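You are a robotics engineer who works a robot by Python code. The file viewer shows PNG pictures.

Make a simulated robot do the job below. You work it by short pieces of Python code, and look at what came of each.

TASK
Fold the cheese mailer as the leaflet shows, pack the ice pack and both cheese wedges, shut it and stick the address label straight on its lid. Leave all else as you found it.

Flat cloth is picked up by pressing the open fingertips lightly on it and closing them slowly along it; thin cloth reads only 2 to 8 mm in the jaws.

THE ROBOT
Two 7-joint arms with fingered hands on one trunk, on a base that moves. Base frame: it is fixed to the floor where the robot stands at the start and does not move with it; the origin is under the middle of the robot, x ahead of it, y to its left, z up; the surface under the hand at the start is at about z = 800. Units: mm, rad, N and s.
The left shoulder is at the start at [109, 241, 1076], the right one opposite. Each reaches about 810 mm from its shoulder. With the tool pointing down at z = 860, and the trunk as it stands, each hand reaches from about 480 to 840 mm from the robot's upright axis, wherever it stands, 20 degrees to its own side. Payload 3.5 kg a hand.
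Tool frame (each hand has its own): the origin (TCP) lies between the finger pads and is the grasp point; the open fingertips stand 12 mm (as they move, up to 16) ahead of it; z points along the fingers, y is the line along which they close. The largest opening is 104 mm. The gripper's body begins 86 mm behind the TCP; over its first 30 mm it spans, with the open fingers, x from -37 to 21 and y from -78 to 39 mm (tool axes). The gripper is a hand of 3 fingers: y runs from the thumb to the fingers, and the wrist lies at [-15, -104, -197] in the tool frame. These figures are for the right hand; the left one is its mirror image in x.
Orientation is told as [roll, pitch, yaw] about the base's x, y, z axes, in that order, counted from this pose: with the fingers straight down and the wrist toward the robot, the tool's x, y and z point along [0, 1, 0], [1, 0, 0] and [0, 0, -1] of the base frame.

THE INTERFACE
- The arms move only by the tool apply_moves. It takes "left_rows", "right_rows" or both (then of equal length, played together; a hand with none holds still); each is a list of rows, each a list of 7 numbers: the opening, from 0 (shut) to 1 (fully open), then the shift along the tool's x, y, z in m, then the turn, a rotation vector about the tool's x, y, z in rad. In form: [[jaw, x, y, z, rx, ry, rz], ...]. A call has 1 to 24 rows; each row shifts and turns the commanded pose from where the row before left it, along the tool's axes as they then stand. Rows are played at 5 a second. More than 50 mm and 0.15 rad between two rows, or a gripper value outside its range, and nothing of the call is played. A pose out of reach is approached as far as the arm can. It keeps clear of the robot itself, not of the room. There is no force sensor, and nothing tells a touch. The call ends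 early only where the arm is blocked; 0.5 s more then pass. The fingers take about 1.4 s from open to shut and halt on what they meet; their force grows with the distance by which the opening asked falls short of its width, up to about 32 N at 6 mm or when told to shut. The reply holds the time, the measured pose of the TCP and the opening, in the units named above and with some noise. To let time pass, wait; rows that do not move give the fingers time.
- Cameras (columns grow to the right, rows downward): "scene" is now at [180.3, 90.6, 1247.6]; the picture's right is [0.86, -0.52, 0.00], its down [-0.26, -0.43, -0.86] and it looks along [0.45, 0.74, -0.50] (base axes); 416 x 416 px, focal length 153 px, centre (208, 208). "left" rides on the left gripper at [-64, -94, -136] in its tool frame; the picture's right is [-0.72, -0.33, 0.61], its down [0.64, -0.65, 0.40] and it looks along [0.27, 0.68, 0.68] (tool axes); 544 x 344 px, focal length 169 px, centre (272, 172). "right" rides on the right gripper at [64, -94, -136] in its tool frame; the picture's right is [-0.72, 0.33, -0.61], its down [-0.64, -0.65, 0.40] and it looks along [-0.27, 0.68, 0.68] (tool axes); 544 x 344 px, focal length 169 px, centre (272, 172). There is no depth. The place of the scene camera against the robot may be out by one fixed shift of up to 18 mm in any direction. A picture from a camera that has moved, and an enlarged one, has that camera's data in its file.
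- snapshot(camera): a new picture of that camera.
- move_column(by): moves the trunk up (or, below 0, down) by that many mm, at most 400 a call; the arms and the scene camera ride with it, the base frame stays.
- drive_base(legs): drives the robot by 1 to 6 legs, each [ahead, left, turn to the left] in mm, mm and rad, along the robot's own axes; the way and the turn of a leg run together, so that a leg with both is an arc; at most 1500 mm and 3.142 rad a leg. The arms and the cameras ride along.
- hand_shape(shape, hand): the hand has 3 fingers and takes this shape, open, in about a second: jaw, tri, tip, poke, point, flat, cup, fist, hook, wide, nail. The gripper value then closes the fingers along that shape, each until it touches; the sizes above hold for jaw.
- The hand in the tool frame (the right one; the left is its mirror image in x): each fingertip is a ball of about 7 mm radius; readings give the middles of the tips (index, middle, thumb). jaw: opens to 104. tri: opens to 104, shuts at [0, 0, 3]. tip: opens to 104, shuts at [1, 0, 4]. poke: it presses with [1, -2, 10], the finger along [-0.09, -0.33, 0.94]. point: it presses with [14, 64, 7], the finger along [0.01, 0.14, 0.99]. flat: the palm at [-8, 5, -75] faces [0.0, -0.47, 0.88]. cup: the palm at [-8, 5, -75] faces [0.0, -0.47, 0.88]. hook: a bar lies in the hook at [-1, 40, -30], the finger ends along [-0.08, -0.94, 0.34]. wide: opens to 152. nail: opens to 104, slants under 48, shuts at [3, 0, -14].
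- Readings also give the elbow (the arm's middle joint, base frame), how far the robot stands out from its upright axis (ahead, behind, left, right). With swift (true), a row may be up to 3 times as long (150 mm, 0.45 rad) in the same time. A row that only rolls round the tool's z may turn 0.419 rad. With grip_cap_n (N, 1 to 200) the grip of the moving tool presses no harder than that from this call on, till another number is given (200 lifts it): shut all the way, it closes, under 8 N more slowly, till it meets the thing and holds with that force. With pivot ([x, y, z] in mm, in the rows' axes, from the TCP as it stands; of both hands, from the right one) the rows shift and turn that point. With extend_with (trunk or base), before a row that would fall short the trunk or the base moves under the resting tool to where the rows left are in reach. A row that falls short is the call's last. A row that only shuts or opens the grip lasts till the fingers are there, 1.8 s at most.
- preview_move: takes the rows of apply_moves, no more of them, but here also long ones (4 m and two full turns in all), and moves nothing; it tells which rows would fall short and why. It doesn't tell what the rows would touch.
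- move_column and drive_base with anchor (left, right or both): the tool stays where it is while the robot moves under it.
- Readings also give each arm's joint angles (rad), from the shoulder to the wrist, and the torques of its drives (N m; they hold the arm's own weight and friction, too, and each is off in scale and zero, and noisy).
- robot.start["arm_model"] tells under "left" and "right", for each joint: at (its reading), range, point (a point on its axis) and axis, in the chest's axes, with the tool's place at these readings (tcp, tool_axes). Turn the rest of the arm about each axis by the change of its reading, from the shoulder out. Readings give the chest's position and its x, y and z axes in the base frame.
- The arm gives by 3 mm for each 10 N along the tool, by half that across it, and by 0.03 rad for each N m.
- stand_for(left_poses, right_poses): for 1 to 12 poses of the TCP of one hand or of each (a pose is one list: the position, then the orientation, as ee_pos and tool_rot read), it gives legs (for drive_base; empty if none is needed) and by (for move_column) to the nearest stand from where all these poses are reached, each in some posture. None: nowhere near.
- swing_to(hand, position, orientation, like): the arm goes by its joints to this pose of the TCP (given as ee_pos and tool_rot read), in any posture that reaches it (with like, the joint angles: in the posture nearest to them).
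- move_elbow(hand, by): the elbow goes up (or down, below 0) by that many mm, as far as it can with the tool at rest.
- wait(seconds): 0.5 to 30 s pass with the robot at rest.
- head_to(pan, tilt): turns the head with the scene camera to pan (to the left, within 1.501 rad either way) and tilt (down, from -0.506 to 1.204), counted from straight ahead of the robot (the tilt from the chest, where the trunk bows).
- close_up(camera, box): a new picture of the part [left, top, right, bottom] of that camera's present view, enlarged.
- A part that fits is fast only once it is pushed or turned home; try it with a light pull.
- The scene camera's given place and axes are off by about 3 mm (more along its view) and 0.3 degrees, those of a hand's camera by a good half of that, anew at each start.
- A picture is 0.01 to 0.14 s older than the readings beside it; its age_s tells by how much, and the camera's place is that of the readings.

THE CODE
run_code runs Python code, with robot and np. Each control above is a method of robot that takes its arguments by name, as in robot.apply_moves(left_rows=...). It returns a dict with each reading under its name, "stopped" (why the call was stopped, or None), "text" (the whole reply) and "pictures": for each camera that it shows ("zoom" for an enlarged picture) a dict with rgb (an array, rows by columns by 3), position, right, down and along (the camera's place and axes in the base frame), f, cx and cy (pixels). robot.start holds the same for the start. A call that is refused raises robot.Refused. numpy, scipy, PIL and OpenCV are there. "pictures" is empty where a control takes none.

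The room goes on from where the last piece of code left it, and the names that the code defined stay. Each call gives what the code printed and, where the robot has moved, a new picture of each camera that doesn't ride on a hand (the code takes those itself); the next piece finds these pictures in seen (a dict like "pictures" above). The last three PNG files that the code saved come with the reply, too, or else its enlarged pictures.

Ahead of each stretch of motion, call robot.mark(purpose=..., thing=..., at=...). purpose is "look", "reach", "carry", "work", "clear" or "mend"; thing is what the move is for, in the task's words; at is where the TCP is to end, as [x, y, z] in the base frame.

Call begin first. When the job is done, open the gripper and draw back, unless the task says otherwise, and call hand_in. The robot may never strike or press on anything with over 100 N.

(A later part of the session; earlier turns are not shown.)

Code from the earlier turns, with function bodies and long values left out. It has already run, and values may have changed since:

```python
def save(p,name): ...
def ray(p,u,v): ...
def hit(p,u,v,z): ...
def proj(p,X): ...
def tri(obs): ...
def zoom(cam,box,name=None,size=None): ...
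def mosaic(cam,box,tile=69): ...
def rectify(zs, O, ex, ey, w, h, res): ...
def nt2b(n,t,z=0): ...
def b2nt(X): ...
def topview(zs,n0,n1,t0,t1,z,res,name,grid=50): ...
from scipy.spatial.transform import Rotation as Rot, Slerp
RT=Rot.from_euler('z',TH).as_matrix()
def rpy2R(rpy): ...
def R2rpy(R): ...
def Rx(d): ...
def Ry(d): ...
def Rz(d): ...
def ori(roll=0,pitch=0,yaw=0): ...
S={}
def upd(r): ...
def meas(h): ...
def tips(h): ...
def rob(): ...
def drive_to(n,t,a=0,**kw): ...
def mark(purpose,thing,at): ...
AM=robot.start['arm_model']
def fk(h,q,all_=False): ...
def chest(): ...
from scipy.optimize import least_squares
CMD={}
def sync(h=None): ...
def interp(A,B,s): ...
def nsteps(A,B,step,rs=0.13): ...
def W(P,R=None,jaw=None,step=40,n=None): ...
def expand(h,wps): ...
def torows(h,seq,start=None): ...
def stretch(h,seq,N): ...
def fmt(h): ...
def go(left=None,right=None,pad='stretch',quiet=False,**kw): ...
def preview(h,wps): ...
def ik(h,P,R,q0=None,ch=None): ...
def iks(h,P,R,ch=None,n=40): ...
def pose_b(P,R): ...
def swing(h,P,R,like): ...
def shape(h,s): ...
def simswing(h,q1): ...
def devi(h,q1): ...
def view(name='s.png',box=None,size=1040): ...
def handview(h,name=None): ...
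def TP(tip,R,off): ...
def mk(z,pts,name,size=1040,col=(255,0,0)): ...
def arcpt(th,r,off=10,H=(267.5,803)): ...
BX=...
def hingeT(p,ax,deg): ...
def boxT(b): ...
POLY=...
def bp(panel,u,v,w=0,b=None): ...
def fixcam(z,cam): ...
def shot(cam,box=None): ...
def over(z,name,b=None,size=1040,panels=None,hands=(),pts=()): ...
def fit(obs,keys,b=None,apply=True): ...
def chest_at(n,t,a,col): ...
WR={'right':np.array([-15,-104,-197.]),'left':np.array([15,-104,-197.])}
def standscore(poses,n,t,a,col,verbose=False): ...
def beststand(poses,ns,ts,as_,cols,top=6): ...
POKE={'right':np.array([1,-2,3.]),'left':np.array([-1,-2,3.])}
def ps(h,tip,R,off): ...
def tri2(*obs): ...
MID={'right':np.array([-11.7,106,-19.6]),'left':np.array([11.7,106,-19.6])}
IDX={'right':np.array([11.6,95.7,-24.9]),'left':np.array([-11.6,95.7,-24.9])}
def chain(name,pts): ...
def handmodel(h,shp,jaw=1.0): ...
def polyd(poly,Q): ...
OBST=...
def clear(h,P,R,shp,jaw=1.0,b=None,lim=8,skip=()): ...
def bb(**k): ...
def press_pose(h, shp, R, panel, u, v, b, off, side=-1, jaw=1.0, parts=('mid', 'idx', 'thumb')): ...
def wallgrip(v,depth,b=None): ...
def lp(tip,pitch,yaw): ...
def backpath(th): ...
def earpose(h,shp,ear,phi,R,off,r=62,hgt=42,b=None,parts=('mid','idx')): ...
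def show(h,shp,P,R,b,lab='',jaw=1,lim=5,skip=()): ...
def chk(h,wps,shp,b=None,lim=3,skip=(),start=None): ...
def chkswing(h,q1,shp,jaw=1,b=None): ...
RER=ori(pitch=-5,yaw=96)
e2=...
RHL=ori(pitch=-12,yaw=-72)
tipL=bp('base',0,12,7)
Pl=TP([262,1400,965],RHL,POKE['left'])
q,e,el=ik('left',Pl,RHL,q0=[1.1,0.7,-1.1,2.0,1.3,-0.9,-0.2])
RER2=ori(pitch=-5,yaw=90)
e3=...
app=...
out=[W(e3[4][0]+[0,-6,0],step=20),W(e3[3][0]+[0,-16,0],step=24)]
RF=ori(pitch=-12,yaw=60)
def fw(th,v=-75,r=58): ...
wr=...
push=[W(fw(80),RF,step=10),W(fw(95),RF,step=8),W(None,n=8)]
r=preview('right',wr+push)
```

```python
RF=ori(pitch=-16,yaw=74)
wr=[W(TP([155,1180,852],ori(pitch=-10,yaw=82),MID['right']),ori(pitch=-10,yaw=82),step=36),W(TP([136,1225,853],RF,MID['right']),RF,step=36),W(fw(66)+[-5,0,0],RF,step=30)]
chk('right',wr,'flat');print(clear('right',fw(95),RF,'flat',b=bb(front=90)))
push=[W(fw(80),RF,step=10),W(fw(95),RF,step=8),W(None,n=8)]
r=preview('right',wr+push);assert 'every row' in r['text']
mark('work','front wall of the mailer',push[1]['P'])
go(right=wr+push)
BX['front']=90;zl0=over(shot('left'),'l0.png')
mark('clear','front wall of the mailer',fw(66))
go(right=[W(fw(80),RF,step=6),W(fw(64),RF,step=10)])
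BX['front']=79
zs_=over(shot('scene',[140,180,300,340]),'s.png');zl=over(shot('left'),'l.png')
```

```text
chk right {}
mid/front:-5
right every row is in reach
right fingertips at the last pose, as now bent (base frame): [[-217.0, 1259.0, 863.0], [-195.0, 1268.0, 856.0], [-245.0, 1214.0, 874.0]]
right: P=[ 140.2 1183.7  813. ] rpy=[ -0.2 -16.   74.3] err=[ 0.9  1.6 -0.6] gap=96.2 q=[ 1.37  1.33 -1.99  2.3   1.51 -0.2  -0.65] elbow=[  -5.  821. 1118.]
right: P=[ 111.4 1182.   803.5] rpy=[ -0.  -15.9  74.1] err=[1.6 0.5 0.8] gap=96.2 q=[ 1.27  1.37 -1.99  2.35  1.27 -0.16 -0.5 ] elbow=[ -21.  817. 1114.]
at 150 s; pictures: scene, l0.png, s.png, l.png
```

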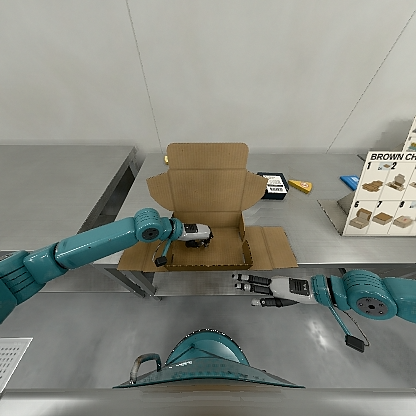

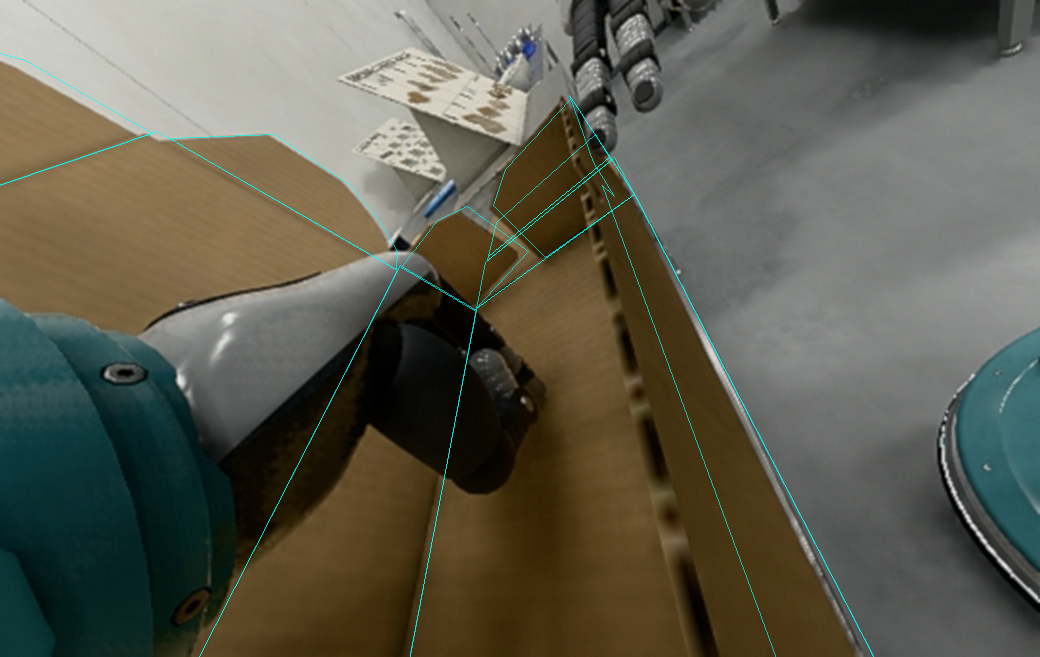

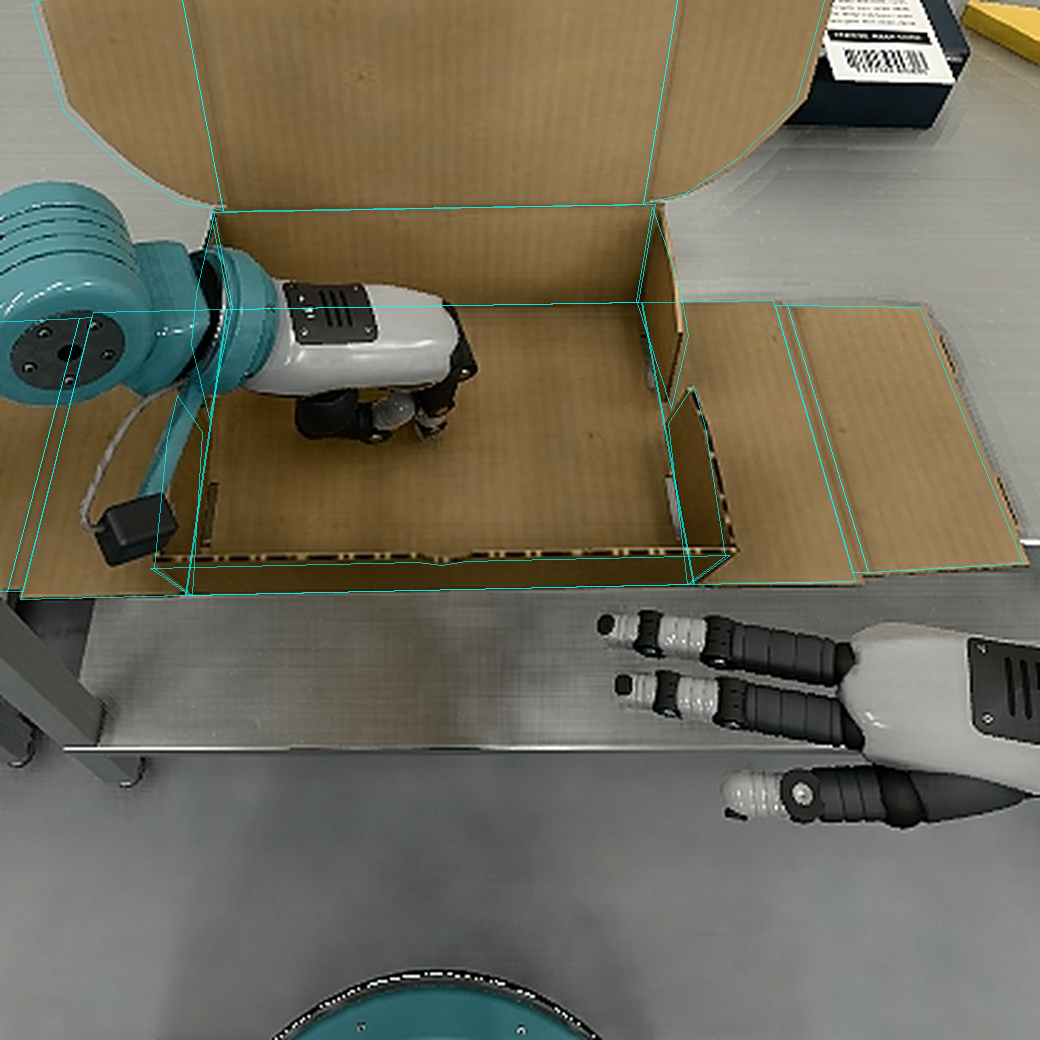

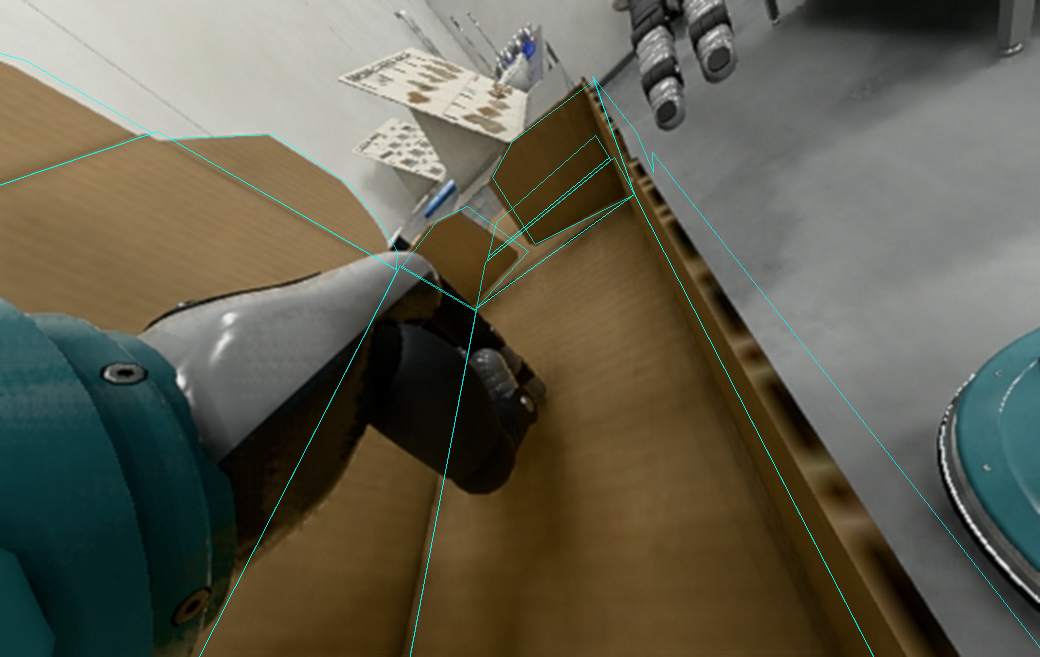

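```python
BX.update(front=82)
def sidepose(h,th,u,r=64):
    s=1 if h=='left' else -1;k='sL' if s>0 else 'sR'
    R=ori(pitch=np.interp(th,[0,40,90],[-18,-18,-8]),yaw=-s*np.interp(th,[0,30,90],[55,58,70]))
    b=bb(**{k:th});return press_pose(h,'flat',R,k,u,s*(125.5+r),b,MID[h],parts=('mid','idx')),R,b
RS=ori(pitch=-18,yaw=55);tS=bp('sR',-72,-190)[1]
path=[(8,-72),(18,-69),(30,-62),(45,-48),(60,-35),(75,-25),(86,-22),(94,-22)]
for th,u in path: P,R,b=sidepose('right',th,u);show('right','flat',P,R,b,lab=(th,(P+R@MID['right']).round(0)))
app=[W(TP([148,1200,815],ori(pitch=-18,yaw=66),MID['right']),ori(pitch=-18,yaw=66),step=36),W(TP([158,tS,783],RS,MID['right']),RS,step=30),W(TP([194,tS,784],RS,MID['right']),RS,step=14)]
chk('right',app,'flat')
ws=[W(*sidepose('right',th,u)[:2],step=14) for th,u in path]
r=preview('right',app+ws);assert 'every row' in r['text']
mark('reach','right side wall',app[-1]['P'])
go(right=app,left=[W(TP(tipL+[0,0,-12],RHL,POKE['left']),RHL)])
mark('work','right side wall',ws[-1]['P'])
go(right=ws+[W(None,n=5)]);print(tips('left')[0])
BX['sR']=90
zs_=over(shot('scene',[140,170,310,340]),'s.png');zl=over(shot('left'),'l.png');zr=over(shot('right'),'r.png')
```

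```text
(8, array([ 197., 1156.,  793.])) [ 134. 1084.  742.] ik0 [ 0.8  1.5 -1.7  2.1  0.7  0.2  0. ] mid/sR:-1 mid/kR:0 mid/iR:1 mid/TABLE:1
(18, array([ 200., 1156.,  807.])) [ 138. 1083.  755.] ik0 [ 0.8  1.5 -1.7  2.1  0.5  0.2  0.3] mid/sR:-0 mid/kR:-1 mid/iR:-0 mid/TABLE:2
(30, array([ 206., 1159.,  823.])) [ 146. 1085.  772.] ik0 [ 0.9  1.5 -1.7  2.1  0.2  0.2  0.6] mid/sR:-0 idx/sR:1 mid/kR:0 mid/iR:0
(45, array([ 220., 1168.,  839.])) [ 164. 1090.  789.] ik0 [-0.3  1.4 -0.2  2.1  2.  -0.4 -1.3] mid/sR:3 idx/sR:0 mid/kR:3 idx/kR:2 idx/iR:5
(60, array([ 233., 1180.,  852.])) [ 179. 1097.  808.] ik0 [ 0.9  1.5 -1.5  2.1  2.1 -0.3 -1.2] mid/sR:2 idx/sR:-0 idx/kR:5
(75, array([ 243., 1196.,  862.])) [ 193. 1108.  823.] ik0 [ 1.1  1.4 -1.5  2.2  1.8 -0.4 -0.9] mid/sR:0 idx/sR:0
(86, array([ 245., 1208.,  866.])) [ 198. 1117.  831.] ik0 [ 1.2  1.4 -1.5  2.2  1.7 -0.5 -0.8] mid/sR:0 idx/sR:1
(94, array([ 245., 1217.,  868.])) [ 199. 1125.  833.] ik0 [ 1.2  1.4 -1.5  2.2  1.7 -0.5 -0.7] mid/eFR:-2 idx/eFR:0 mid/sR:-0 idx/sR:2
chk right {'mid/sR': (-2.0, '17/17'), 'mid/kR': (1.0, '17/17'), 'mid/iR': (3.0, '17/17')}
right every row is in reach
right fingertips at the last pose, as now bent (base frame): [[-137.0, 1228.0, 871.0], [-114.0, 1237.0, 868.0], [-168.0, 1187.0, 888.0]]
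left: P=[ 266.9 1358.4  811.9] rpy=[  0.2 -13.2 -72.1] err=[ 1.3 -1.1 10.5] gap=0.0 q=[ 0.96  0.63 -1.23  1.89  1.08 -0.74 -0.18] elbow=[  97. 1744.  985.]
right: P=[ 129.7 1085.3  733.3] rpy=[ -0.2 -17.8  55.4] err=[-0.4 -0.8  0.7] gap=96.2 q=[-0.3   1.35 -0.5   2.06  2.7  -0.16 -2.03] elbow=[-105.  817. 1079.]
right: P=[ 198.9 1122.7  834.4] rpy=[-0.1 -8.5 69.8] err=[-0.3 -2.3  1. ] gap=0.2 q=[ 0.44  1.3  -0.68  2.18  1.6  -0.73 -0.7 ] elbow=[ -45.  820. 1070.]
[ 265.522 1354.801  809.101]
at 158 s; pictures: scene, s.png, l.png, r.png
```

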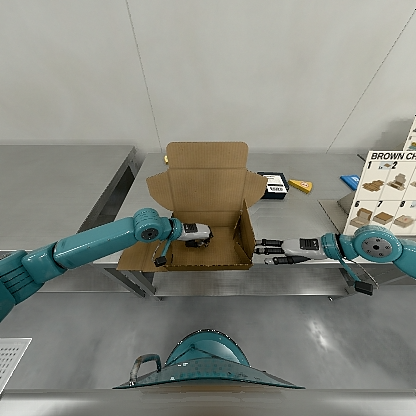

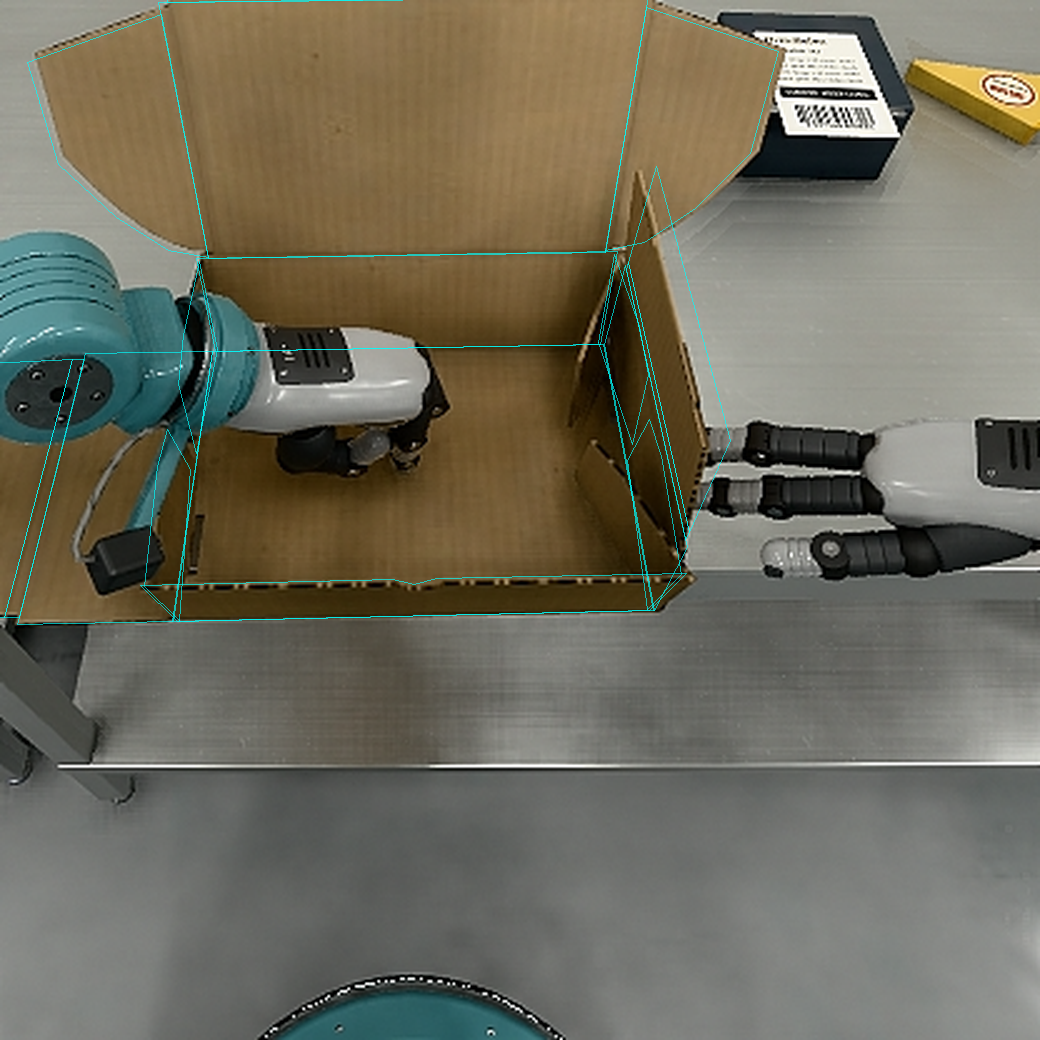

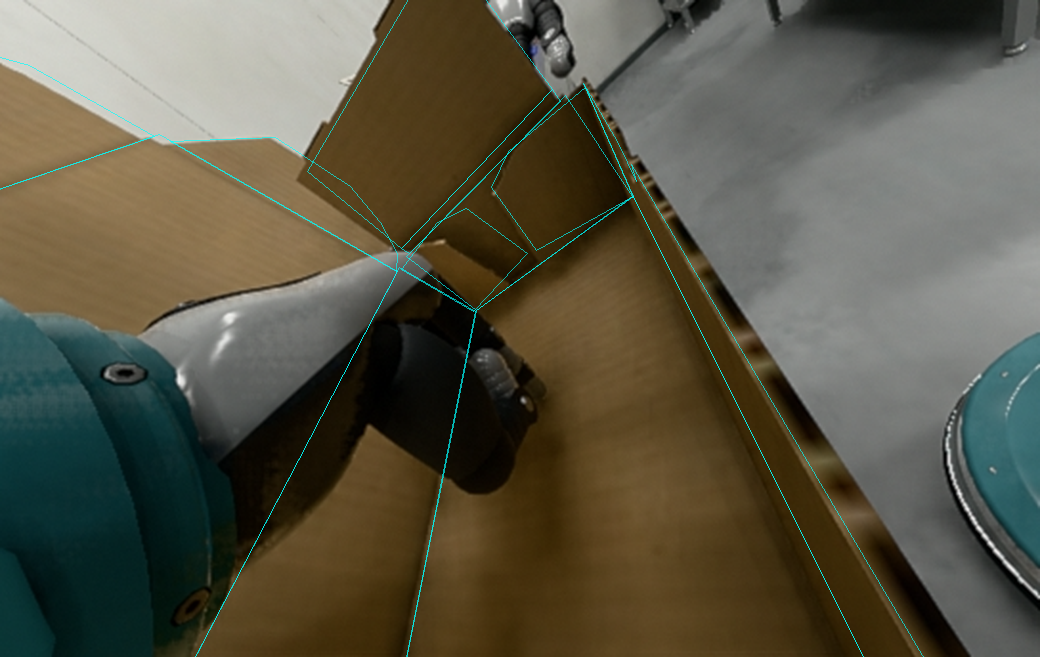

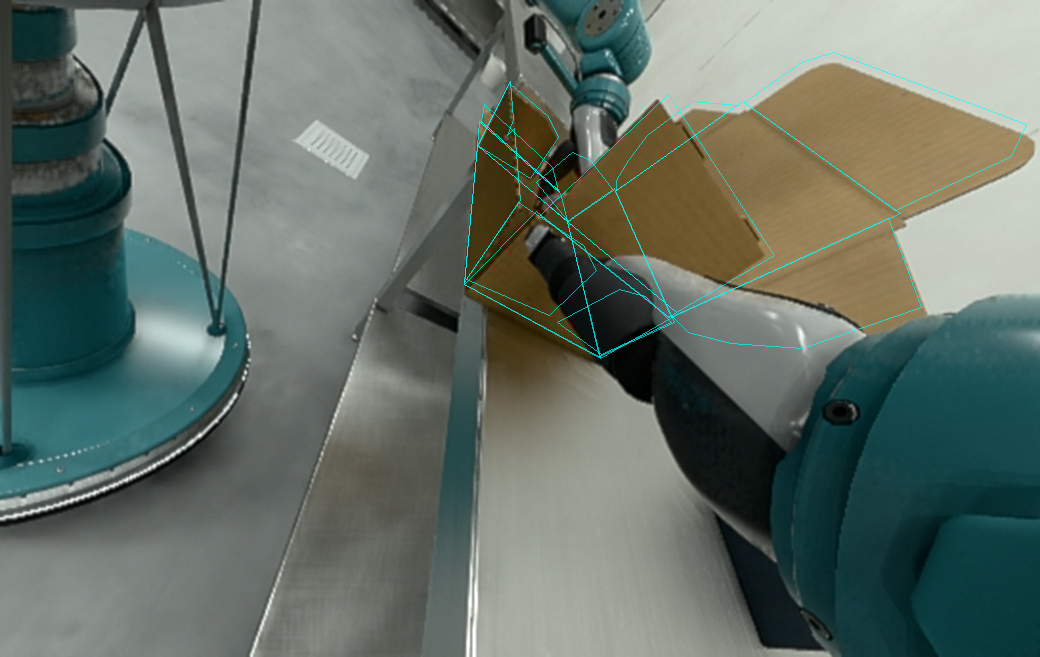

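```python
za=over(shot('scene',[210,215,280,285]),'z1.png',panels=[])
fit([(zs_,'iR',(77,-292),(639,172)),(zs_,'iR',(-77,-292),(706,440)),(zs_,'eBR',(86,-202),(571,427)),(zs_,'eFR',(-146,-202),(595,441))],['sR','eBR','eFR'],apply=False)
mark('clear','right side wall',sidepose('right',50,-22)[0])
go(right=[W(*sidepose('right',th,-22)[:2],step=10) for th in(84,72,60)]+[W(sidepose('right',60,-22)[0]+[-4,-22,-4],step=16)],left=[W(TP(tipL+[0,0,-5],RHL,POKE['left']),RHL)])
BX['sR']=65
zs_=over(shot('scene',[140,170,310,340]),'s.png');zl=over(shot('left'),'l.png')
```

```text
{'sR': 93.2, 'eBR': 112.3, 'eFR': 111.6} resid mm [-0.6 -2.4  0.5  0.6 -1.8  6.2 -2.1 -4.9]
left: P=[ 264.6 1359.7  811.8] rpy=[  0.1 -12.4 -72. ] err=[-1.   0.2  3.4] gap=0.0 q=[ 0.96  0.64 -1.22  1.91  1.08 -0.76 -0.16] elbow=[  96. 1746.  985.]
right: P=[ 189.4 1076.3  804. ] rpy=[  0.1 -14.   64.1] err=[0.9 1.  0.2] gap=0.2 q=[ 0.14  1.45 -0.61  2.08  2.09 -0.44 -1.23] elbow=[ -71.  805. 1109.]
at 160 s; pictures: scene, z1.png, s.png, l.png
```

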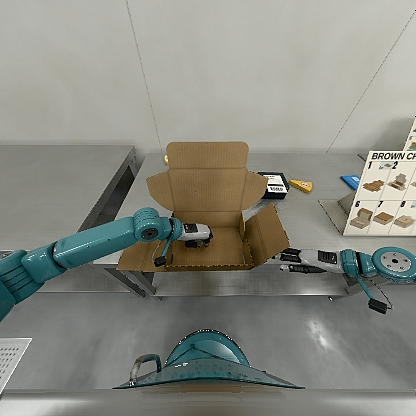

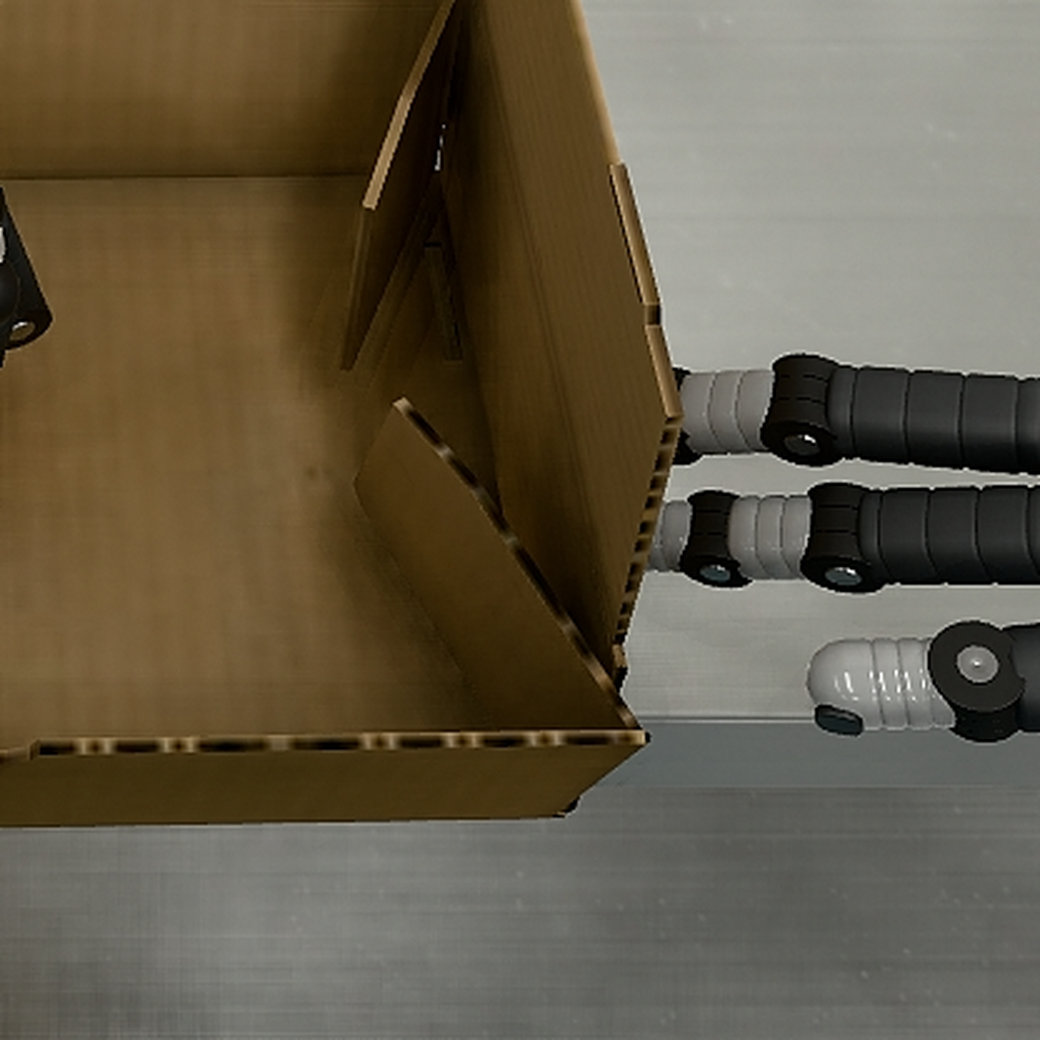

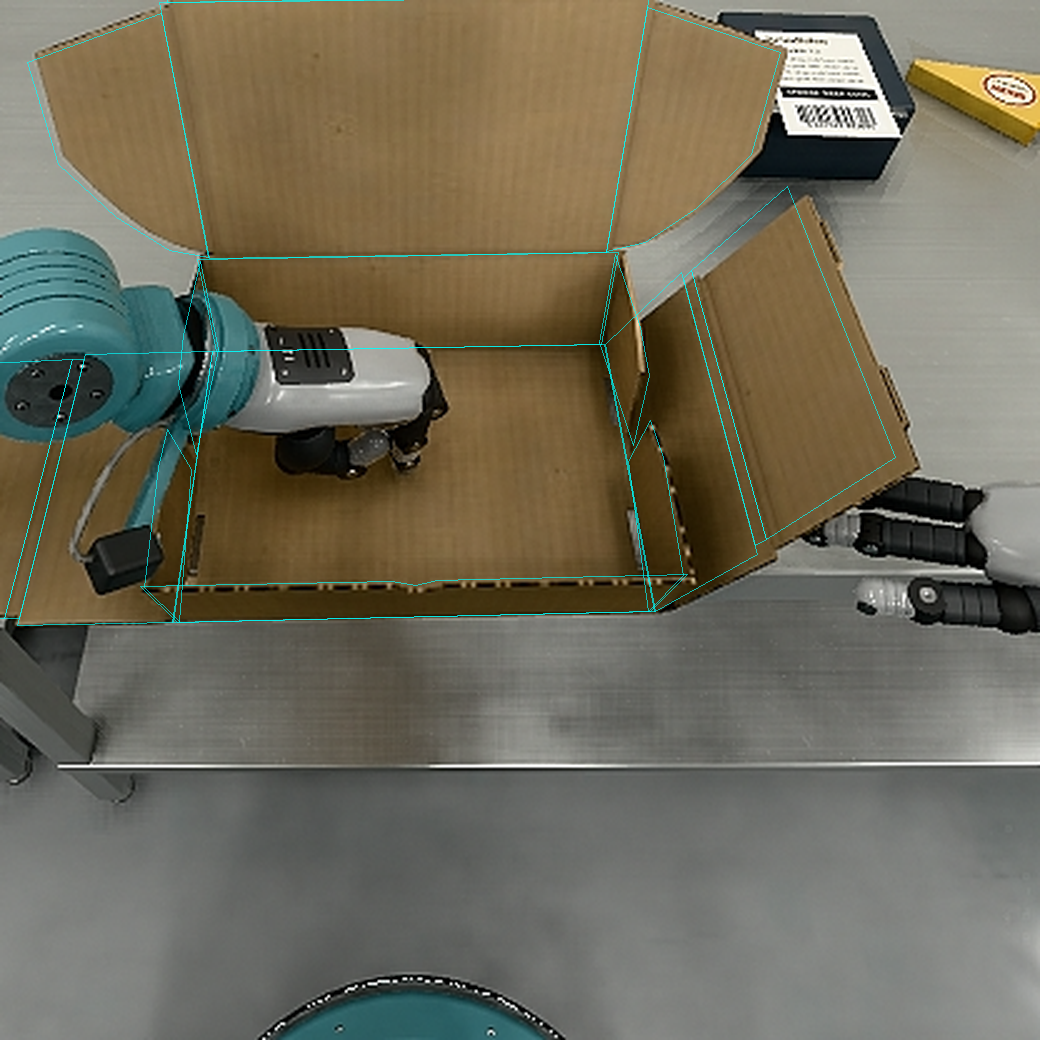

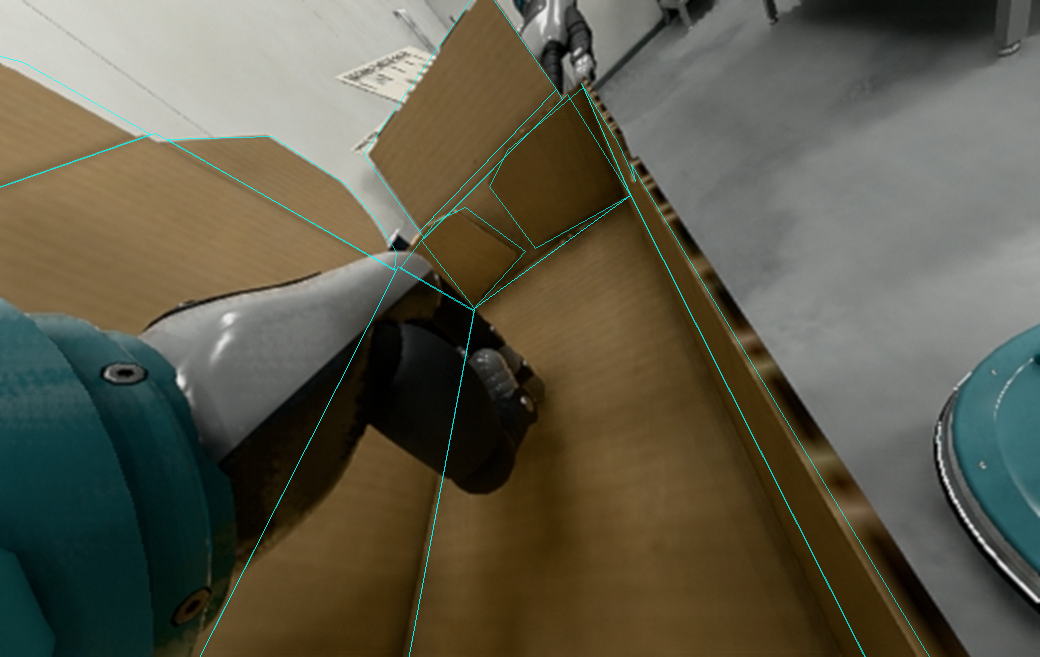

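```python
BX.update(sR=61,eBR=89,eFR=89,front=82)
def arm_clear(h,P,R,b=None,q0=None):
    q,e,el=ik(h,P,R,q0=q0);w=P+R@WR[h];X=np.array([w+(el-w)*s for s in np.linspace(0,1,15)]);T=boxT(b or BX);out=[]
    for pn,poly in POLY.items():
        L=(X-T[pn][:3,3])@T[pn][:3,:3];d=(np.hypot(polyd(poly,L[:,:2]),np.abs(L[:,2]+1.5))-46).min()
        if d<20: out.append(f'arm/{pn}:{d:.0f}')
    for on,(lo,hi) in OBST.items():
        d=(np.linalg.norm(np.maximum(0,np.maximum(np.array(lo)-X,X-np.array(hi))),axis=1)-46).min()
        if d<25: out.append(f'arm/{on}:{d:.0f}')
    return out,q.round(1),round(e)
JT=np.array([-1,0,3.5])
RHR=ori(pitch=0,yaw=45);tipR=bp('base',0,-14,7)
print(clear('right',TP(tipR,RHR,JT),RHR,'jaw',0,b=bb(sL=90,kL=45,iL=45),lim=20,skip=['base']),arm_clear('right',TP(tipR,RHR,JT),RHR,q0=[1.2,0.5,-1.4,2,0.7,-1,0.5]))
RSL=ori(pitch=-18,yaw=-62)
wl=[W(CMD['left'][0]+[0,3,50],step=30),W([245,1385,935],step=40),W([170,1520,925],ori(pitch=-16,yaw=-72),step=48),W([115,1590,800],RSL,step=48)]
wr=[W(CMD['right'][0]+[-45,-10,0],step=30),W(TP([160,1165,905],ori(pitch=-12,yaw=78),MID['right']),ori(pitch=-12,yaw=78),step=36),W(TP([185,1260,985],ori(pitch=-8,yaw=70),MID['right']),ori(pitch=-8,yaw=70),step=40),W([240,1300,935],ori(pitch=0,yaw=50),step=40)]
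chk('left',wl,'poke',skip=['base']);chk('right',wr,'flat',lim=8)
r1=preview('left',wl);r2=preview('right',wr)
```

```text
palm/iL:16 idx/iL:13 thumb/TABLE:3 mid/TABLE:2 idx/TABLE:2 (['arm/iR:17'], array([ 1.1,  0.5, -1.4,  2. ,  0.6, -1.1,  0.7]), 0)
chk left {}
chk right {}
left every row is in reach
left fingertips at the last pose, as now bent (base frame): [[-342.0, 1553.0, 798.0], [-351.0, 1576.0, 844.0], [-361.0, 1564.0, 838.0]]
right right hand would fall short: row 3, 4 (row 3: joint 4 at its end (1 is at the shoulder); short by 34.0 mm and 0.035 rad; another posture of the arm reaches the last pose; with extend_with the robot looks for a place from which the rows are in reach)
right fingertips at the last pose, as now bent (base frame): [[-116.0, 1405.0, 956.0], [-89.0, 1410.0, 956.0], [-157.0, 1383.0, 982.0]]
at 160 s; pictures: scene
```

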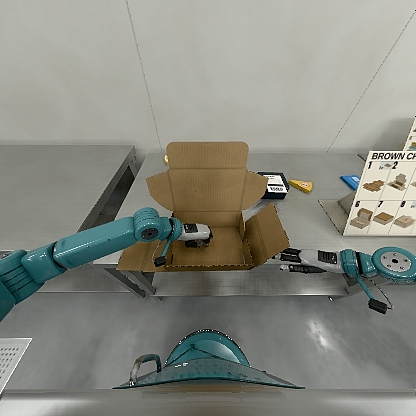

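```python
Ra=ori(pitch=-14,yaw=84);Rb=ori(pitch=-14,yaw=84)
wr=[W(CMD['right'][0]+[-40,-12,0],ori(pitch=-14,yaw=70),step=30),W(TP([160,1170,900],Ra,MID['right']),Ra,step=36),W(TP([185,1245,975],Rb,MID['right']),Rb,step=40),W([235,1240,965],ori(pitch=-8,yaw=65),step=40),W([252,1315,950],ori(pitch=0,yaw=50),step=40)]
chk('right',wr,'flat',lim=8);r2=preview('right',wr);assert 'every row' in r2['text']
mark('reach','floor of the mailer',tipR)
go(left=wl,right=wr)
shape('right','jaw');shape('left','flat')
zs_=over(shot('scene',[110,150,310,350]),'s.png')
```

```text
chk right {}
right every row is in reach
right fingertips at the last pose, as now bent (base frame): [[-108.0, 1423.0, 971.0], [-82.0, 1428.0, 971.0], [-150.0, 1400.0, 997.0]]
left: P=[ 115.4 1590.7  798.3] rpy=[ -0.1 -17.5 -62.2] err=[ 0.4  0.7 -1.7] gap=0.0 q=[ 0.88  1.61 -1.66  2.28  2.88 -0.13 -2.12] elbow=[ -86. 1887. 1143.]
right: P=[ 250.5 1318.6  949. ] rpy=[ 0.   0.2 50.1] err=[-1.5  3.6 -1. ] gap=0.2 q=[ 1.09  0.46 -0.92  2.2   0.9  -1.58  0.48] elbow=[ 141.  995. 1007.]
right jaw [[5.9, 59.1, 3.2], [-10.7, 63.5, 4.4], [7.4, -52.1, 3.8]] 97.4 None
left flat [[-9.1, 93.9, -20.7], [10.8, 102.9, -15.7], [-43.8, 53.7, -46.5]] 96.0 None
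at 166 s; pictures: scene, s.png
```

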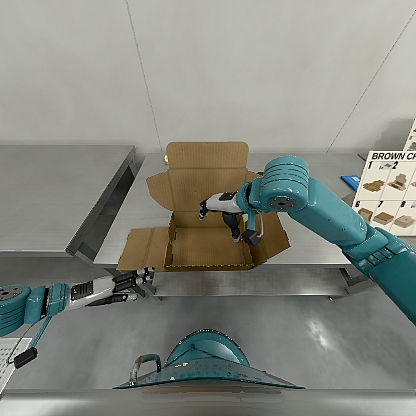

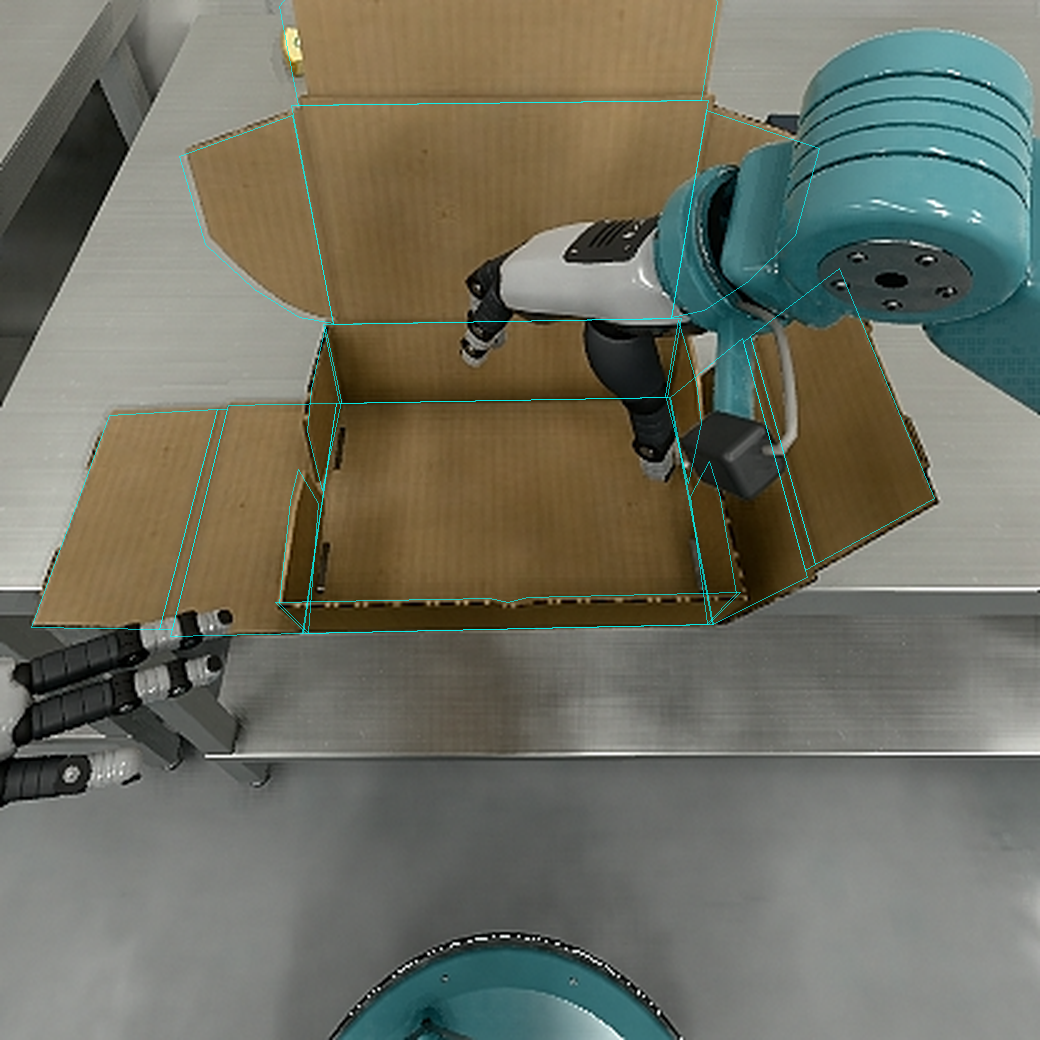

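```python
def forearm(h,b=None):
    P,R=meas(h);w=P+R@WR[h];el=RT.T@np.array(S[h+'_elbow']);X=np.array([w+(el-w)*s for s in np.linspace(0,1,25)]);T=boxT(b or BX);out={}
    for pn,poly in POLY.items():
        L=(X-T[pn][:3,3])@T[pn][:3,:3];d=(np.hypot(polyd(poly,L[:,:2]),np.abs(L[:,2]+1.5))-42).min()
        if d<60: out[pn]=round(d)
    for on,(lo,hi) in OBST.items():
        d=(np.linalg.norm(np.maximum(0,np.maximum(np.array(lo)-X,X-np.array(hi))),axis=1)-42).min()
        if d<60: out[on]=round(d)
    return out
def sidepose(h,th,u,r=64):
    s=1 if h=='left' else -1;k='sL' if s>0 else 'sR'
    R=ori(pitch=np.interp(th,[0,40,90],[-11,-14,-6]),yaw=-s*np.interp(th,[0,30,90],[48,54,68]))
    b=bb(**{k:th});return press_pose(h,'flat',R,k,u,s*(125.5+r),b,MID[h],parts=('mid','idx')),R,b
RS=ori(pitch=-11,yaw=-48);tS=bp('sL',-70,190)[1]
path=[(8,-68),(18,-66),(30,-60),(45,-48),(60,-35),(75,-25),(85,-22),(91,-22)]
for th,u in path: P,R,b=sidepose('left',th,u);show('left','flat',P,R,b,lab=(th,(P+R@MID['left']).round(0)))
app=[W(TP([152,tS-10,820],RS,MID['left']),RS,step=24),W(TP([152,tS,778],RS,MID['left']),RS,step=24)]
app2=[W(TP([192,tS,778],RS,MID['left']),RS,step=14)]
chk('left',app+app2,'flat')
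ws=[W(*sidepose('left',th,u)[:2],step=14) for th,u in path]
r=preview('left',app+app2+ws);assert 'every row' in r['text']
RHR=ori(pitch=0,yaw=35)
mark('reach','left side wall',app2[-1]['P'])
go(left=app,right=[W(TP(tipR+[0,0,45],RHR,JT),RHR,jaw=0,n=8)])
print(forearm('right'))
```

```text
(8, array([ 192., 1539.,  791.])) [ 119. 1607.  751.] ik0 [ 0.8  1.5 -1.7  2.2  2.3  0.2 -1.5] mid/sL:-4 mid/kL:-3 mid/iL:-1
(18, array([ 194., 1539.,  805.])) [ 124. 1610.  763.] ik0 [ 0.8  1.6 -1.6  2.3  2.3  0.1 -1.5] mid/sL:-1 mid/kL:-2 mid/iL:-2 mid/TABLE:5
(30, array([ 201., 1536.,  822.])) [ 133. 1609.  778.] ik1 [ 0.6  1.6 -1.4  2.3  2.1  0.  -1.3] mid/sL:-0 idx/sL:1 mid/kL:-0 mid/iL:-1
(45, array([ 213., 1528.,  839.])) [ 150. 1605.  795.] ik0 [ 0.8  1.6 -1.5  2.2  1.8 -0.1 -0.9] mid/sL:3 idx/sL:-0 mid/kL:3 idx/kL:1 mid/iL:5 idx/iL:3
(60, array([ 226., 1516.,  852.])) [ 167. 1598.  813.] ik0 [ 0.9  1.5 -1.4  2.2  1.7 -0.3 -0.7] mid/sL:3 idx/sL:-0 idx/kL:4
(75, array([ 236., 1500.,  862.])) [ 182. 1587.  827.] ik0 [ 1.   1.5 -1.4  2.2  1.6 -0.4 -0.6] mid/sL:1 idx/sL:-0
(85, array([ 240., 1489.,  866.])) [ 188. 1579.  834.] ik0 [ 1.1  1.4 -1.4  2.2  1.6 -0.5 -0.6] mid/sL:0 idx/sL:1
(91, array([ 240., 1482.,  867.])) [ 190. 1574.  837.] ik0 [ 1.1  1.4 -1.4  2.2  1.6 -0.6 -0.6] mid/eFL:0 idx/eFL:3 mid/sL:0 idx/sL:2
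chk left {'mid/sL': (-2.0, '14/14'), 'mid/kL': (-1.0, '14/14'), 'mid/iL': (1.0, '14/14')}
left left hand would fall short: row 7, 8, 9, 10, 11 (row 7: joint 3, 5 at its end (1 is at the shoulder); short by 25.0 mm and 0.07 rad; another posture of the arm reaches the last pose; with extend_with the robot looks for a place from which the rows are in reach)
left fingertips at the last pose, as now bent (base frame): [[-218.0, 1483.0, 869.0], [-195.0, 1488.0, 864.0], [-267.0, 1496.0, 887.0]]
Traceback (most recent call last):
  File "code63", line 22, in <module>
    r=preview('left',app+app2+ws);assert 'every row' in r['text']
                                         ^^^^^^^^^^^^^^^^^^^^^^^^
AssertionError
at 169 s; pictures: scene
```

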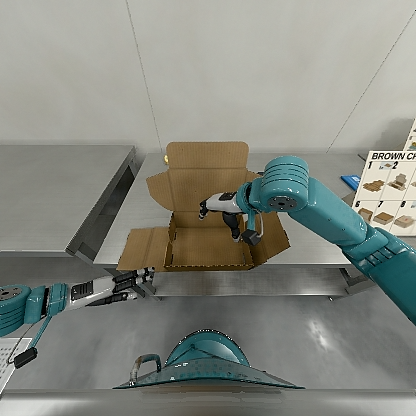

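```python
r=upd(robot.move_elbow(hand='left',by=-130));print(fmt('left'))
r=preview('left',app+app2+ws)
```

```text
left: P=[ 115.6 1590.7  798.8] rpy=[  0.1 -17.5 -62.2] err=[ 0.6  0.7 -1.2] gap=96.0 q=[ 1.28  1.62 -2.04  2.3   2.68 -0.14 -1.92] elbow=[ -88. 1890. 1141.]
left left hand would fall short: row 7, 8, 9, 10, 11 (row 7: joint 3, 5 at its end (1 is at the shoulder); short by 25.0 mm and 0.07 rad; another posture of the arm reaches the last pose; with extend_with the robot looks for a place from which the rows are in reach)
left fingertips at the last pose, as now bent (base frame): [[-218.0, 1483.0, 869.0], [-195.0, 1488.0, 864.0], [-267.0, 1497.0, 887.0]]
at 173 s; pictures: scene
```

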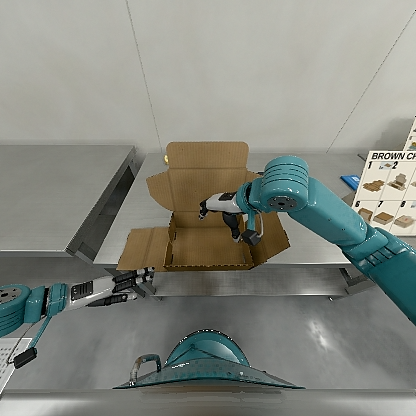

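```python
def ik_elbow(h,P,R,zel,q0):
    c,Rc=chest();Pc=Rc.T@(np.array(P)-c);Rt=Rc.T@R;lo,hi=np.array(AM[h]['range']).T
    def f(q):
        p,r,pts,ax=fk(h,q,True);return np.r_[(p-Pc),200*Rot.from_matrix(r@Rt.T).as_rotvec(),0.3*((c+Rc@pts[3])[2]-zel)]
    s=least_squares(f,np.clip(q0,lo+.01,hi-.01),bounds=(lo,hi));return s.x,np.linalg.norm(s.fun[:6]),c+Rc@fk(h,s.x,True)[2][3]
Pa=TP([140,tS,790],RS,MID['left'])
for zel in(1080,1030,980,940):
    q,e,el=ik_elbow('left',Pa,RS,zel,[0,1.1,-0.7,2.2,1.0,-0.5,-0.3]);print(zel,q.round(2),round(e,1),el.round(0))
q,e,el=ik_elbow('left',Pa,RS,1010,[0,1.1,-0.7,2.2,1.0,-0.5,-0.3])
chkswing('left',q,'flat')
qq=q
for w in app2+ws:
    qq,e,el=ik('left',w['P'],w['R'],q0=qq);print(qq.round(2),round(e),el.round(0))
```

```text
1080 [-1.01  1.1   0.16  2.36  0.96 -0.25 -0.44] 0.0 [-203. 1859. 1080.]
1030 [-0.9   0.77  0.24  2.36  1.23 -0.57 -0.85] 0.0 [-263. 1803. 1030.]
980 [-0.78  0.46  0.35  2.36  1.24 -0.9  -1.03] 0.0 [-292. 1730.  980.]
940 [-0.67  0.19  0.46  2.36  1.2  -1.19 -1.15] 0.0 [-291. 1657.  940.]
0.0 [ 116. 1590.  799.] 
0.12 [ 106. 1540.  806.] mid/front:16
0.25 [  92. 1490.  815.] 
0.38 [  82. 1449.  826.] 
0.5 [  82. 1425.  835.] 
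0.62 [  90. 1423.  834.] 
0.75 [ 101. 1451.  818.] 
0.88 [  98. 1511.  786.] mid/front:10
1.0 [  64. 1604.  751.] 
[-0.54  0.44  0.28  2.25  1.17 -1.01 -0.95] 0 [-245. 1725.  935.]
[-0.5   0.38  0.35  2.26  1.19 -1.14 -1.  ] 0 [-241. 1709.  923.]
[-0.47  0.4   0.37  2.27  1.24 -1.19 -1.  ] 0 [-233. 1715.  921.]
[-0.44  0.47  0.37  2.27  1.29 -1.19 -0.98] 0 [-220. 1734.  924.]
[-0.37  0.6   0.31  2.26  1.35 -1.17 -0.91] 0 [-193. 1766.  934.]
[-0.27  0.78  0.2   2.26  1.37 -1.13 -0.79] 0 [-155. 1804.  954.]
[-0.11  0.92  0.04  2.26  1.39 -1.1  -0.68] 0 [-114. 1830.  975.]
[ 0.01  1.01 -0.09  2.25  1.4  -1.08 -0.63] 0 [ -89. 1842.  991.]
[ 0.08  1.05 -0.17  2.25  1.41 -1.06 -0.6 ] 0 [ -76. 1848. 1001.]
at 173 s; pictures: none, as the robot has not moved
```

```python
def mkside(h,y0,p0,y1=72,p1=-4):
    s=1 if h=='left' else -1;k='sL' if s>0 else 'sR';ws=[]
    for th,u in path:
        R=ori(pitch=np.interp(th,[0,40,90],[p0,min(p0,-8),p1]),yaw=-s*np.interp(th,[0,30,90],[y0,y0+3,y1]))
        ws.append(W(press_pose(h,'flat',R,k,u,s*(125.5+66),bb(**{k:th}),MID[h],parts=('mid','idx')),R,step=14))
    R=ori(pitch=p0,yaw=-s*y0)
    return [W(TP([152,tS-10,820],R,MID[h]),R,step=24),W(TP([152,tS,776],R,MID[h]),R,step=24),W(TP([192,tS,776],R,MID[h]),R,step=14)],ws
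for y0,p0 in[(66,-5),(66,3),(55,3),(72,-10),(60,-3),(40,0)]:
    a,w=mkside('left',y0,p0,max(72,y0+8));seq=expand('left',[dict(x,step=45) for x in a+w])
    r=robot.preview_move(left_rows=torows('left',seq));print(y0,p0,len(seq),r['text'][:110].replace('\n',' '))
```

```text
66 -5 13 every row is in reach left fingertips at the last pose, as now bent (base frame): [[-219.0, 1485.0, 872.0], [-
66 3 14 every row is in reach left fingertips at the last pose, as now bent (base frame): [[-219.0, 1485.0, 872.0], [-
55 3 14 left hand would fall short: row 1, 2, 3 (row 1: the arm can't take that pose from this posture; short by 11.0 
72 -10 13 every row is in reach left fingertips at the last pose, as now bent (base frame): [[-219.0, 1487.0, 872.0], [-
60 -3 14 every row is in reach left fingertips at the last pose, as now bent (base frame): [[-219.0, 1484.0, 872.0], [-
40 0 15 left hand would fall short: row 3, 4 (row 3: joint 4, 5 at its end (1 is at the shoulder); short by 9.0 mm and
at 176 s; pictures: scene
```

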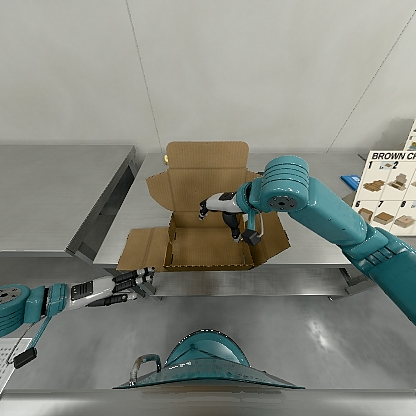

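```python
a,ws=mkside('left',67,-8,75)
for x in a[1:]: x['P']=x['P']+[0,0,-10]
ws=[W(a[2]['P']+[1,0,14],a[2]['R'],step=14)]+ws
r=robot.preview_move(left_rows=torows('left',expand('left',[dict(x,step=45) for x in a+ws])));print(r['text'][:100]);assert 'every row' in r['text']
chk('left',a,'flat')
for w,(th,u) in zip(ws[1:],path): print(th,clear('left',w['P'],w['R'],'flat',b=bb(sL=th),lim=2))
RHR=ori(pitch=0,yaw=35)
mark('reach','left side wall',a[-1]['P'])
go(left=a[:2],right=[W(TP(tipR+[0,0,45],RHR,JT),RHR,jaw=0,n=8)])
print(forearm('right'))
assert min(list(forearm('right').values())+[99])>35
go(left=a[2:],right=[W(TP(tipR+[0,0,8],RHR,JT),RHR,step=20),W(TP(tipR+[0,0,-10],RHR,JT),RHR,step=8)])
print(forearm('right'),tips('right'))
zs_=over(shot('scene',[110,150,310,350]),'s.png')
```

```text
every row is in reach
left fingertips at the last pose, as now bent (base frame): [[-219.0, 1485.0, 
chk left {'mid/iL': (-2.0, '14/14')}
8 mid/sL:-1 mid/kL:-4 mid/iL:-9
18 mid/sL:0 mid/kL:-3 mid/iL:-8
30 mid/sL:-5 idx/sL:-2 mid/kL:-6 idx/kL:1 palm/iL:-3 mid/iL:-8 idx/iL:2
45 mid/sL:-1 idx/sL:-0 mid/kL:-1 idx/kL:-0 mid/iL:0 idx/iL:0
60 mid/sL:0 idx/sL:1
75 mid/sL:0
85 mid/sL:0
91 mid/eFL:0 mid/sL:0
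left: P=[ 101.1 1628.7  731.1] rpy=[  0.1  -7.6 -67.4] err=[-0.2  2.2 -0.7] gap=96.0 q=[ 1.    1.51 -1.84  2.12  2.24 -0.18 -1.58] elbow=[ -64. 1886. 1123.]
right: P=[ 265.2 1336.6  858. ] rpy=[-0.2  0.1 35.3] err=[ 1.   1.3 -0.5] gap=0.0 q=[ 0.92  0.4  -1.07  2.1   0.51 -1.5   0.67] elbow=[ 115. 1015.  955.]
{'iR': 27}
Traceback (most recent call last):
  File "code67", line 12, in <module>
    assert min(list(forearm('right').values())+[99])>35
           ^^^^^^^^^^^^^^^^^^^^^^^^^^^^^^^^^^^^^^^^^^^^
AssertionError
at 181 s; pictures: scene
```

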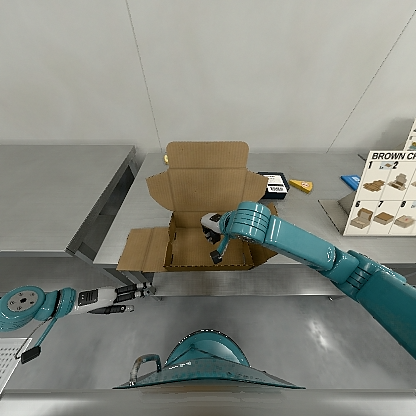

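```python
r=upd(robot.move_elbow(hand='right',by=110));print(fmt('right'),forearm('right'))
assert min(list(forearm('right').values())+[99])>45
go(left=a[2:],right=[W(TP(tipR+[0,0,8],RHR,JT),RHR,step=20),W(TP(tipR+[0,0,-10],RHR,JT),RHR,step=8)])
print(forearm('right'),tips('right'))
mark('work','left side wall',ws[-1]['P'])
go(left=ws+[W(None,n=5)]);print(tips('right'))
BX['sL']=90
zs_=over(shot('scene',[120,170,290,340]),'s.png');zr=over(shot('right'),'r.png')
```

```text
right: P=[ 265.  1336.5  858.3] rpy=[-0.2  0.1 35.3] err=[ 0.8  1.2 -0.2] gap=0.0 q=[ 1.4   0.51 -1.59  2.1   0.66 -1.23  1.09] elbow=[ 167.  988. 1068.] {}
left: P=[ 140.9 1627.7  732. ] rpy=[  0.1  -7.6 -67.4] err=[-0.4  1.1  0.2] gap=96.0 q=[ 1.06  1.43 -1.81  2.02  2.17 -0.25 -1.44] elbow=[ -42. 1879. 1110.]
right: P=[ 267.3 1337.4  813.4] rpy=[-0.1 -0.6 35.2] err=[3.1 2.1 9.9] gap=0.0 q=[ 1.31  0.5  -1.65  2.03  0.54 -1.14  1.1 ] elbow=[ 159.  986. 1042.]
{'iR': 35} [[ 262.281 1341.089  811.072]
 [ 274.508 1327.567  812.514]
 [ 269.433 1335.247  813.708]]
left: P=[ 200.5 1581.1  840.3] rpy=[  0.1  -3.3 -74.7] err=[-0.9  0.9 -1.9] gap=0.0 q=[ 1.34  1.36 -1.61  2.16  1.72 -0.67 -0.73] elbow=[  -6. 1879. 1122.]
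[[ 262.38  1341.057  811.06 ]
 [ 272.881 1327.05   811.418]
 [ 269.529 1335.219  813.714]]
at 188 s; pictures: scene, s.png, r.png
```

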